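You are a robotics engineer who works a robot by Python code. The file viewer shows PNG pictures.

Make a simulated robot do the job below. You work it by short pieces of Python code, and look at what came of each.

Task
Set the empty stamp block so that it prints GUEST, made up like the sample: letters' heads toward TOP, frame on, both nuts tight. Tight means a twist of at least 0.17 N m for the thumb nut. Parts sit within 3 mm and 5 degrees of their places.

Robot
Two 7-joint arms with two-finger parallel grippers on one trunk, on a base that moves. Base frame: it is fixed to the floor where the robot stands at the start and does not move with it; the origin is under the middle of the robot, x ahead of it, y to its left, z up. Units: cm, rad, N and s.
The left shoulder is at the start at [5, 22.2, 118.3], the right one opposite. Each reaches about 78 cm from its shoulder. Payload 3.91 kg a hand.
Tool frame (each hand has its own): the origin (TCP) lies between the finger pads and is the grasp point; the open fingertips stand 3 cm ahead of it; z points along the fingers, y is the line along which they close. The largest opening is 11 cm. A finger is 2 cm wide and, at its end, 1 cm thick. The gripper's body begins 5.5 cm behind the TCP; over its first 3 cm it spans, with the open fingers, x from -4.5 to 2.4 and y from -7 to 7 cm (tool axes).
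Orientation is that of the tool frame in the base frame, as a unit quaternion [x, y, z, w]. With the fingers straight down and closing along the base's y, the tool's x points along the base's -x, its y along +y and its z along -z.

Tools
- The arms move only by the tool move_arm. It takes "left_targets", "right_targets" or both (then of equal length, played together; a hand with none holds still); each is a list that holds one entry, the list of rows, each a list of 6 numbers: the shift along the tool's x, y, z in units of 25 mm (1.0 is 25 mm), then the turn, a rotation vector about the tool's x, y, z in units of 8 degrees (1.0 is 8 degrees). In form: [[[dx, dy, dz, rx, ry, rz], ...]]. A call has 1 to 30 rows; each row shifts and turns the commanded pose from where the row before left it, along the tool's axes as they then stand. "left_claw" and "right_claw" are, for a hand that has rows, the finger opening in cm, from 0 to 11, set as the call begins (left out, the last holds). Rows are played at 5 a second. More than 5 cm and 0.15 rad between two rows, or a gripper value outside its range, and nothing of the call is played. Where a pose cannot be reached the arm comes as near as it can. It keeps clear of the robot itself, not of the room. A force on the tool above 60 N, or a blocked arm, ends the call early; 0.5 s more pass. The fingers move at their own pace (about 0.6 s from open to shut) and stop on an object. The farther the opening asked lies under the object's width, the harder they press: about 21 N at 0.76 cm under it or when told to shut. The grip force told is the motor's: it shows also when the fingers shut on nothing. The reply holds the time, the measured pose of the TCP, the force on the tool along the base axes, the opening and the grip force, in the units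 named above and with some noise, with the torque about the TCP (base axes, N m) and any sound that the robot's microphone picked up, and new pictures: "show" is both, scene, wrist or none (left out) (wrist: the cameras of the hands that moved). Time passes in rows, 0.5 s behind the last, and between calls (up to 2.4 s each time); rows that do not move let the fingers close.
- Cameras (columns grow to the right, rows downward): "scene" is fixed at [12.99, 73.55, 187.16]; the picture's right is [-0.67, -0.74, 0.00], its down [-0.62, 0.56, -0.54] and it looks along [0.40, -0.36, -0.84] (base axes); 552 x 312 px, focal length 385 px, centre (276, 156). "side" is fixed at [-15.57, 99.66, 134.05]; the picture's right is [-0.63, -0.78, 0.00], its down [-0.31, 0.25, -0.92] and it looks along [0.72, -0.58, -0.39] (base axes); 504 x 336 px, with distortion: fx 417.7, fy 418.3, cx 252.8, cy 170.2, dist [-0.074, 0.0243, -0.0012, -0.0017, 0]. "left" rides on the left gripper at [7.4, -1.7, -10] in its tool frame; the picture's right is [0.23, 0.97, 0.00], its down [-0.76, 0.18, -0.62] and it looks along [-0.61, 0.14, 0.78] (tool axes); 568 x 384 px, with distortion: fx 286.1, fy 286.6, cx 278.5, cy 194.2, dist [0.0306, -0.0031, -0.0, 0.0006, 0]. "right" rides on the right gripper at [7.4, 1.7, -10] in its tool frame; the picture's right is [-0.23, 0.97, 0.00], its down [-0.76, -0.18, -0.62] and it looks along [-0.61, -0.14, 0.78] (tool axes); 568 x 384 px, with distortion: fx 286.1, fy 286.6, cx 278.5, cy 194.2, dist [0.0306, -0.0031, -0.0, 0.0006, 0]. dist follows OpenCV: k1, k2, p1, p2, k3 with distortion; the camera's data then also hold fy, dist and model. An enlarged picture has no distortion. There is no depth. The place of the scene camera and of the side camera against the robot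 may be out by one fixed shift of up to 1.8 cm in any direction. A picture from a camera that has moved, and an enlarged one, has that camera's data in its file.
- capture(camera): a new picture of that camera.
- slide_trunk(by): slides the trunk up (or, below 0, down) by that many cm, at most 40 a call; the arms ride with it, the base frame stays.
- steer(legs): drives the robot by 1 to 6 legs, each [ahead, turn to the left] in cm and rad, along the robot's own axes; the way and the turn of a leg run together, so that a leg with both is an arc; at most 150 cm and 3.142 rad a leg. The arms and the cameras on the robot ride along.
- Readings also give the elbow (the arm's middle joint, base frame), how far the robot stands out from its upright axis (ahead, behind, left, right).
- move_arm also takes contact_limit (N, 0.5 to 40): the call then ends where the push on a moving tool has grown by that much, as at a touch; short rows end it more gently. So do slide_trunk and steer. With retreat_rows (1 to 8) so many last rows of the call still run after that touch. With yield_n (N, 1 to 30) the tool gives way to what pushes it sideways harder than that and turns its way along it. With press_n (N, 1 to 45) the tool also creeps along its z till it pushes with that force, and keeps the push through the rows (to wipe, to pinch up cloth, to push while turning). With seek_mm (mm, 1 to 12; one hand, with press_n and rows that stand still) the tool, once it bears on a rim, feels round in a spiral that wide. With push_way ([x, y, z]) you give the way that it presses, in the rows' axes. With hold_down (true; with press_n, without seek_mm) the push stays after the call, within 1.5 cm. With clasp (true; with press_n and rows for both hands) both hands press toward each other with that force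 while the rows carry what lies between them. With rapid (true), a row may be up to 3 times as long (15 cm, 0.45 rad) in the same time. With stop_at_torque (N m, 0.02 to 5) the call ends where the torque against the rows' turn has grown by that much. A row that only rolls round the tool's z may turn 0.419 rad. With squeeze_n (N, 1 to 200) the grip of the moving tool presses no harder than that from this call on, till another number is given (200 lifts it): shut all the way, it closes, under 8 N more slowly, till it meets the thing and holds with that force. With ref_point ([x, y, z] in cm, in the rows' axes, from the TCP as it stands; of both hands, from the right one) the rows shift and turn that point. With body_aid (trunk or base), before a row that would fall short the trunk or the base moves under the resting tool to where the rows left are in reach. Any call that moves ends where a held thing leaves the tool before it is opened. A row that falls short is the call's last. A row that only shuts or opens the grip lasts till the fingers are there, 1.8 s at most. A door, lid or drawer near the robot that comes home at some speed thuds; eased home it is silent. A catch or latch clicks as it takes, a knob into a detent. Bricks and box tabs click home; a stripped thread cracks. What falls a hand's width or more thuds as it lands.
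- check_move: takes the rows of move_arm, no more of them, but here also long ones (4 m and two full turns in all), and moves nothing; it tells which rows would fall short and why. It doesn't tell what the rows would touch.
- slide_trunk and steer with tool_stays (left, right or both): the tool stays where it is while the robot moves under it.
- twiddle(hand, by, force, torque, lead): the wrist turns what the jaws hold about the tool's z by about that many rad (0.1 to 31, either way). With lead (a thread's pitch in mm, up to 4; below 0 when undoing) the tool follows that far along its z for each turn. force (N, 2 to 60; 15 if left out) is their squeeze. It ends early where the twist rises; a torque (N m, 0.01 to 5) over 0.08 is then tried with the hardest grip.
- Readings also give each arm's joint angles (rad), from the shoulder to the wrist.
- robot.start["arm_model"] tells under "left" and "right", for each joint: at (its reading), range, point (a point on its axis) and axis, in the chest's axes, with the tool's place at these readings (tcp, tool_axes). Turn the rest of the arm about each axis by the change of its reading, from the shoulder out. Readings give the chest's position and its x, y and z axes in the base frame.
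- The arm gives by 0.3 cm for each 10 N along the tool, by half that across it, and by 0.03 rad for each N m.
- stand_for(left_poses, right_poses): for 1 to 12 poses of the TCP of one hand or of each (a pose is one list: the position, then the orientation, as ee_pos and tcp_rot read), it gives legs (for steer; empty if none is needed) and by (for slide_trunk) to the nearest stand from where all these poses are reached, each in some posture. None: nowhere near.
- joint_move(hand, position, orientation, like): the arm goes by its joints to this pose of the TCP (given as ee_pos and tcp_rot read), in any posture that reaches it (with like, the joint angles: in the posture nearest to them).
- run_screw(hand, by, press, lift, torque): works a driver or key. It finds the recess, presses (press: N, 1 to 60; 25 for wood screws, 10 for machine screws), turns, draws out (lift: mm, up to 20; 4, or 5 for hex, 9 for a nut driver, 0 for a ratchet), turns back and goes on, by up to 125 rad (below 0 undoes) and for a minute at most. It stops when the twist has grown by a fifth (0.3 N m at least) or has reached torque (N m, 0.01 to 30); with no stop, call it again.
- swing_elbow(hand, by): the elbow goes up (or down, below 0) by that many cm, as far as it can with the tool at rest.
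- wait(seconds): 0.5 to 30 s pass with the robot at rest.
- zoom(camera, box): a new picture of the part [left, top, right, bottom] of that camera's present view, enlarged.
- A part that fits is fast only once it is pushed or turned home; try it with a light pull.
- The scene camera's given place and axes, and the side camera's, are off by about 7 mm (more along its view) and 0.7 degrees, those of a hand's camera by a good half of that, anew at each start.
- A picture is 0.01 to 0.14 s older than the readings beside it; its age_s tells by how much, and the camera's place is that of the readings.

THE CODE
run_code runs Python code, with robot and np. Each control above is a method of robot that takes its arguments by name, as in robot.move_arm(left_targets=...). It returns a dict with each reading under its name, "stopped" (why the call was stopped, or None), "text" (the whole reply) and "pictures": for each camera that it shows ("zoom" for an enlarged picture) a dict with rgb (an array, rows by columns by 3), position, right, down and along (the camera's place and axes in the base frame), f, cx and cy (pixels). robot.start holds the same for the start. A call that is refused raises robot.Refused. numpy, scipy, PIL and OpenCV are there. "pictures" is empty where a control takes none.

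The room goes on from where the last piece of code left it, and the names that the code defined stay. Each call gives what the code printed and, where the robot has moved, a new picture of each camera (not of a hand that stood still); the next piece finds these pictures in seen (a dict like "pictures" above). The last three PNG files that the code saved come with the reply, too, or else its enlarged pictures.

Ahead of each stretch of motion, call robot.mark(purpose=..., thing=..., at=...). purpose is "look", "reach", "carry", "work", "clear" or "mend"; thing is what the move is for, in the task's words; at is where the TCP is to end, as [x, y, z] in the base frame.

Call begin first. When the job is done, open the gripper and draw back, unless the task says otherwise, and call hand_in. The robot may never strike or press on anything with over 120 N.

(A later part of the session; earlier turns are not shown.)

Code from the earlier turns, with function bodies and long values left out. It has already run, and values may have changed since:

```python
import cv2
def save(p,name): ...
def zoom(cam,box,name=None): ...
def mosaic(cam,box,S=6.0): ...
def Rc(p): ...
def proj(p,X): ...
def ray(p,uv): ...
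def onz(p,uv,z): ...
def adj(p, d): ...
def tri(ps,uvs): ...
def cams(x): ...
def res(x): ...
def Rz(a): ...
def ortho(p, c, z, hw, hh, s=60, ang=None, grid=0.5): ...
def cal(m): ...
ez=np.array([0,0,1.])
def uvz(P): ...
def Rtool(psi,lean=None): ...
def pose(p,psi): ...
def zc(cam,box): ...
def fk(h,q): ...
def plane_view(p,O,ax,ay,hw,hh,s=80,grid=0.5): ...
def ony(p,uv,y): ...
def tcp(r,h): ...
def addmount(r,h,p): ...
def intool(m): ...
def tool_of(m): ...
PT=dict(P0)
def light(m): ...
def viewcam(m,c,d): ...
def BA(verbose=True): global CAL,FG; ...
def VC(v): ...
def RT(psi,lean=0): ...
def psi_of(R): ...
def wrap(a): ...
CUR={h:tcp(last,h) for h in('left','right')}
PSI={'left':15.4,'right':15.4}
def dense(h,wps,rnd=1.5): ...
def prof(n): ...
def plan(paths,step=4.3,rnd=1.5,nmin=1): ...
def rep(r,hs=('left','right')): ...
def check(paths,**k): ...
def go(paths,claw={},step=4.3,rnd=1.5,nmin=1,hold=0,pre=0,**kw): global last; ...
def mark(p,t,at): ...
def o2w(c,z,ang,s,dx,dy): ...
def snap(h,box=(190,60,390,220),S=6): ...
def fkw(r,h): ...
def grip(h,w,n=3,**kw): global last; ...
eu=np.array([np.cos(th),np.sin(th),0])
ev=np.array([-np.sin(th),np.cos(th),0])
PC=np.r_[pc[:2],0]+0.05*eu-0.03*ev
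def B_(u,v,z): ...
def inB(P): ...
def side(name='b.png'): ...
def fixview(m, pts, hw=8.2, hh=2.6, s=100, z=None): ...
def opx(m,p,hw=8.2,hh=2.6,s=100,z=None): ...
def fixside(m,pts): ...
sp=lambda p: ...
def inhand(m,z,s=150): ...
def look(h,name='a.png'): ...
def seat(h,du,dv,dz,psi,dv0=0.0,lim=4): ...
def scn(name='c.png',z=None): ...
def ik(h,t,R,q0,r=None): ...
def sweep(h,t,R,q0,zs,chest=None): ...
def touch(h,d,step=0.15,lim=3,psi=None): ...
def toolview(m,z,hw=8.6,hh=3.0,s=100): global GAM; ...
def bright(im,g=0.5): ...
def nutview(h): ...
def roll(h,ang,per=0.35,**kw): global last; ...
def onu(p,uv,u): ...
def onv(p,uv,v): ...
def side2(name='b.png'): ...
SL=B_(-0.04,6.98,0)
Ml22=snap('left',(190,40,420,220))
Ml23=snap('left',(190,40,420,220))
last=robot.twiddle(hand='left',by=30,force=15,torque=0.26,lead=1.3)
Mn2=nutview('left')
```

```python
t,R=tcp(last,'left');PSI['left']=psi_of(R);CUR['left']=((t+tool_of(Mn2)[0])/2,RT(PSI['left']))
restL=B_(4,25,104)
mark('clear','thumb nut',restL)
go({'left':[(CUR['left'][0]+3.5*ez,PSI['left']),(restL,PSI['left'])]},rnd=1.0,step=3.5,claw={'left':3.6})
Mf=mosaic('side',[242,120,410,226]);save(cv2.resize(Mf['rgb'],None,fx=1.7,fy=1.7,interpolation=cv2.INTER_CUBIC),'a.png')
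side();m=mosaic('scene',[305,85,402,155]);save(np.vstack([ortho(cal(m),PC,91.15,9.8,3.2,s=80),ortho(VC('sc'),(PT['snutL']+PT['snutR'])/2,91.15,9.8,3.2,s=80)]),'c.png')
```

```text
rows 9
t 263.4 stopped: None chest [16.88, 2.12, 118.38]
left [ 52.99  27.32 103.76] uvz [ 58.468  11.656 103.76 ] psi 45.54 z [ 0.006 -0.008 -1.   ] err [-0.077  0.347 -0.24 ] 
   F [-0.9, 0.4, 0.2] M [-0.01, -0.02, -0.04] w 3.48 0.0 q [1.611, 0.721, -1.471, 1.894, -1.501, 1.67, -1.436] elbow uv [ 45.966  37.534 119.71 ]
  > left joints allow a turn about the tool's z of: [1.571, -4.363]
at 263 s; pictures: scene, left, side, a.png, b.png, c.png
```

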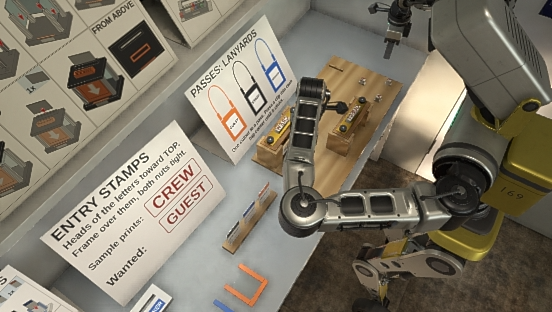

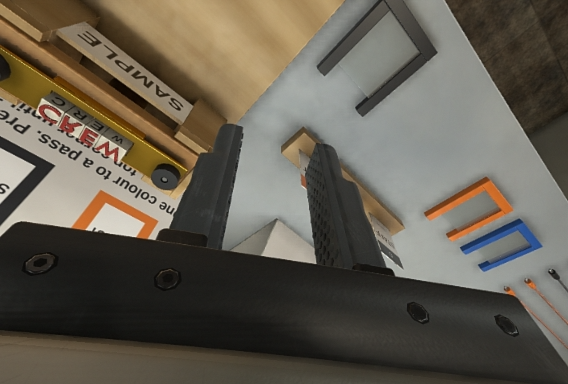

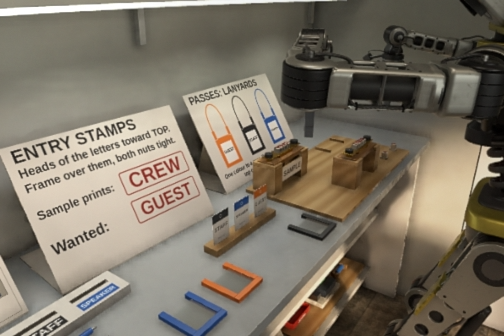

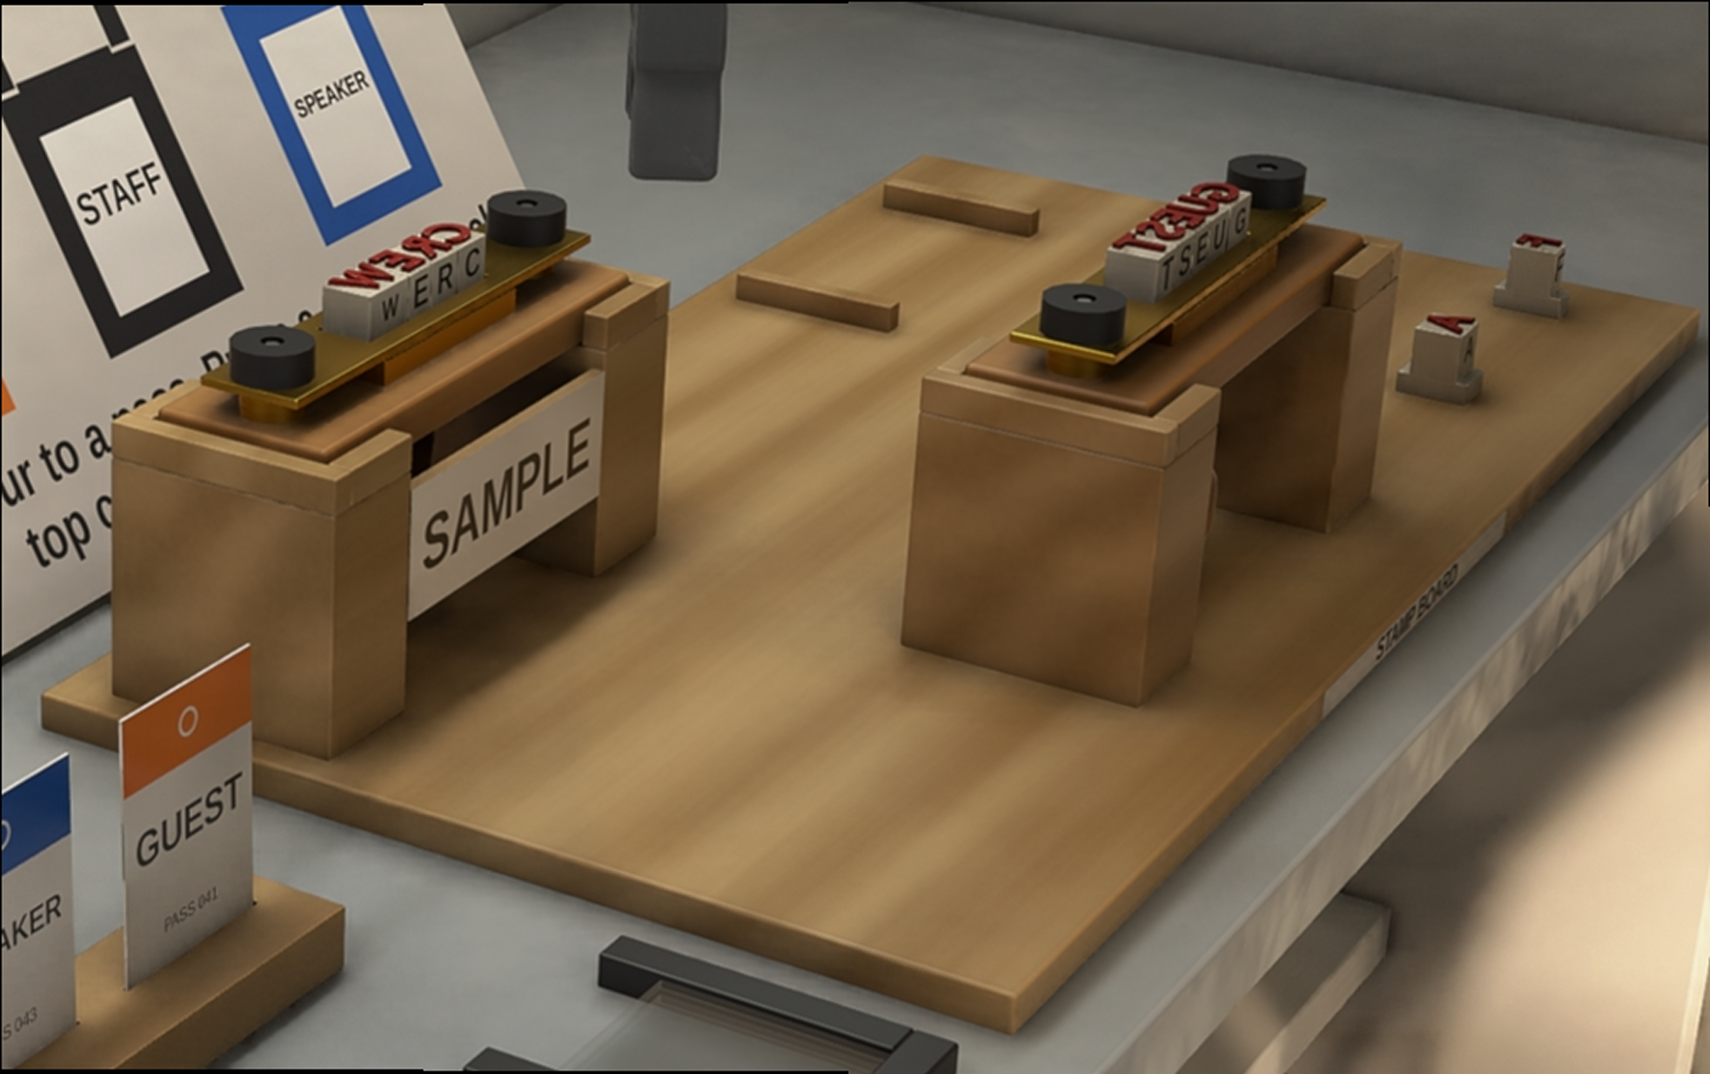

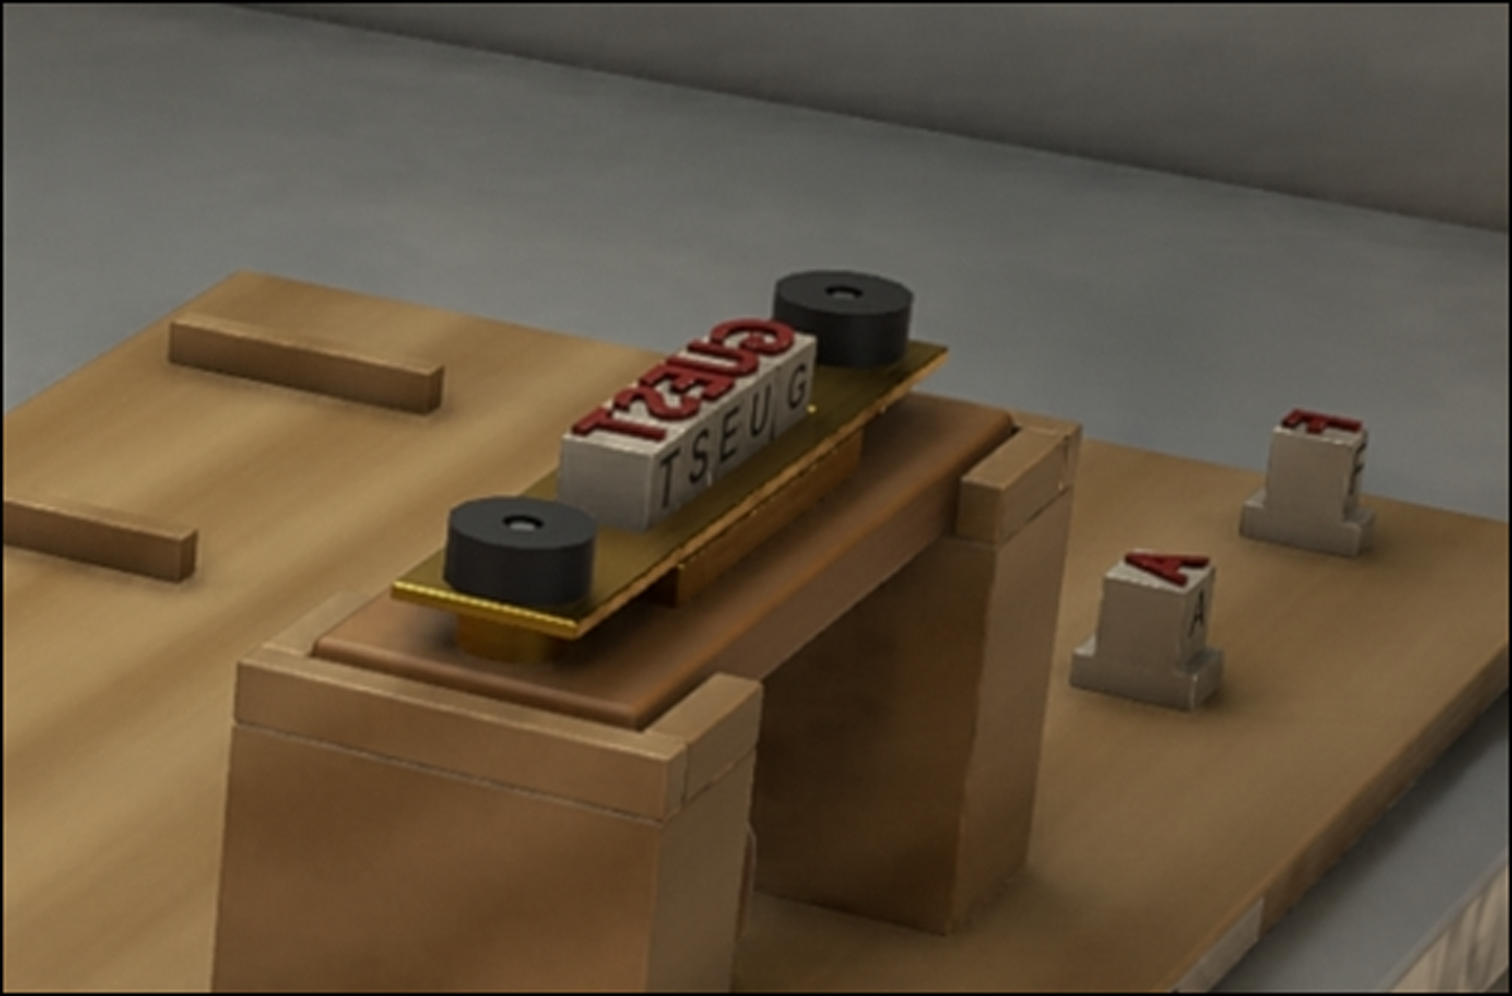

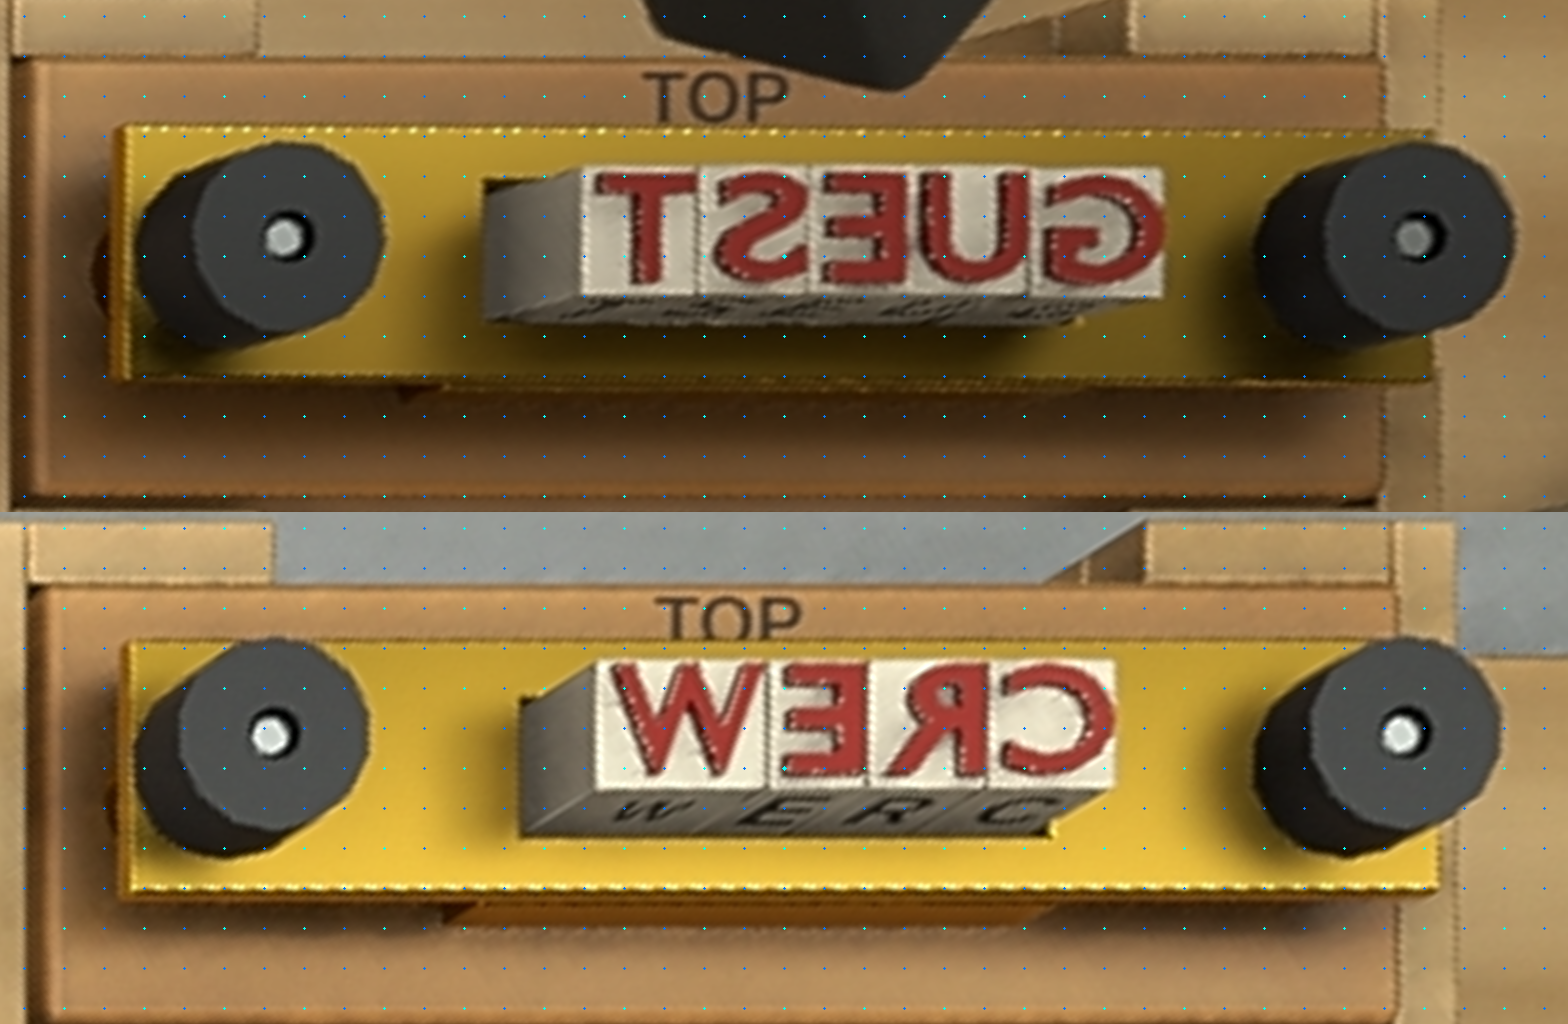

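Request:
hand_in()

```text
Handed in.
```

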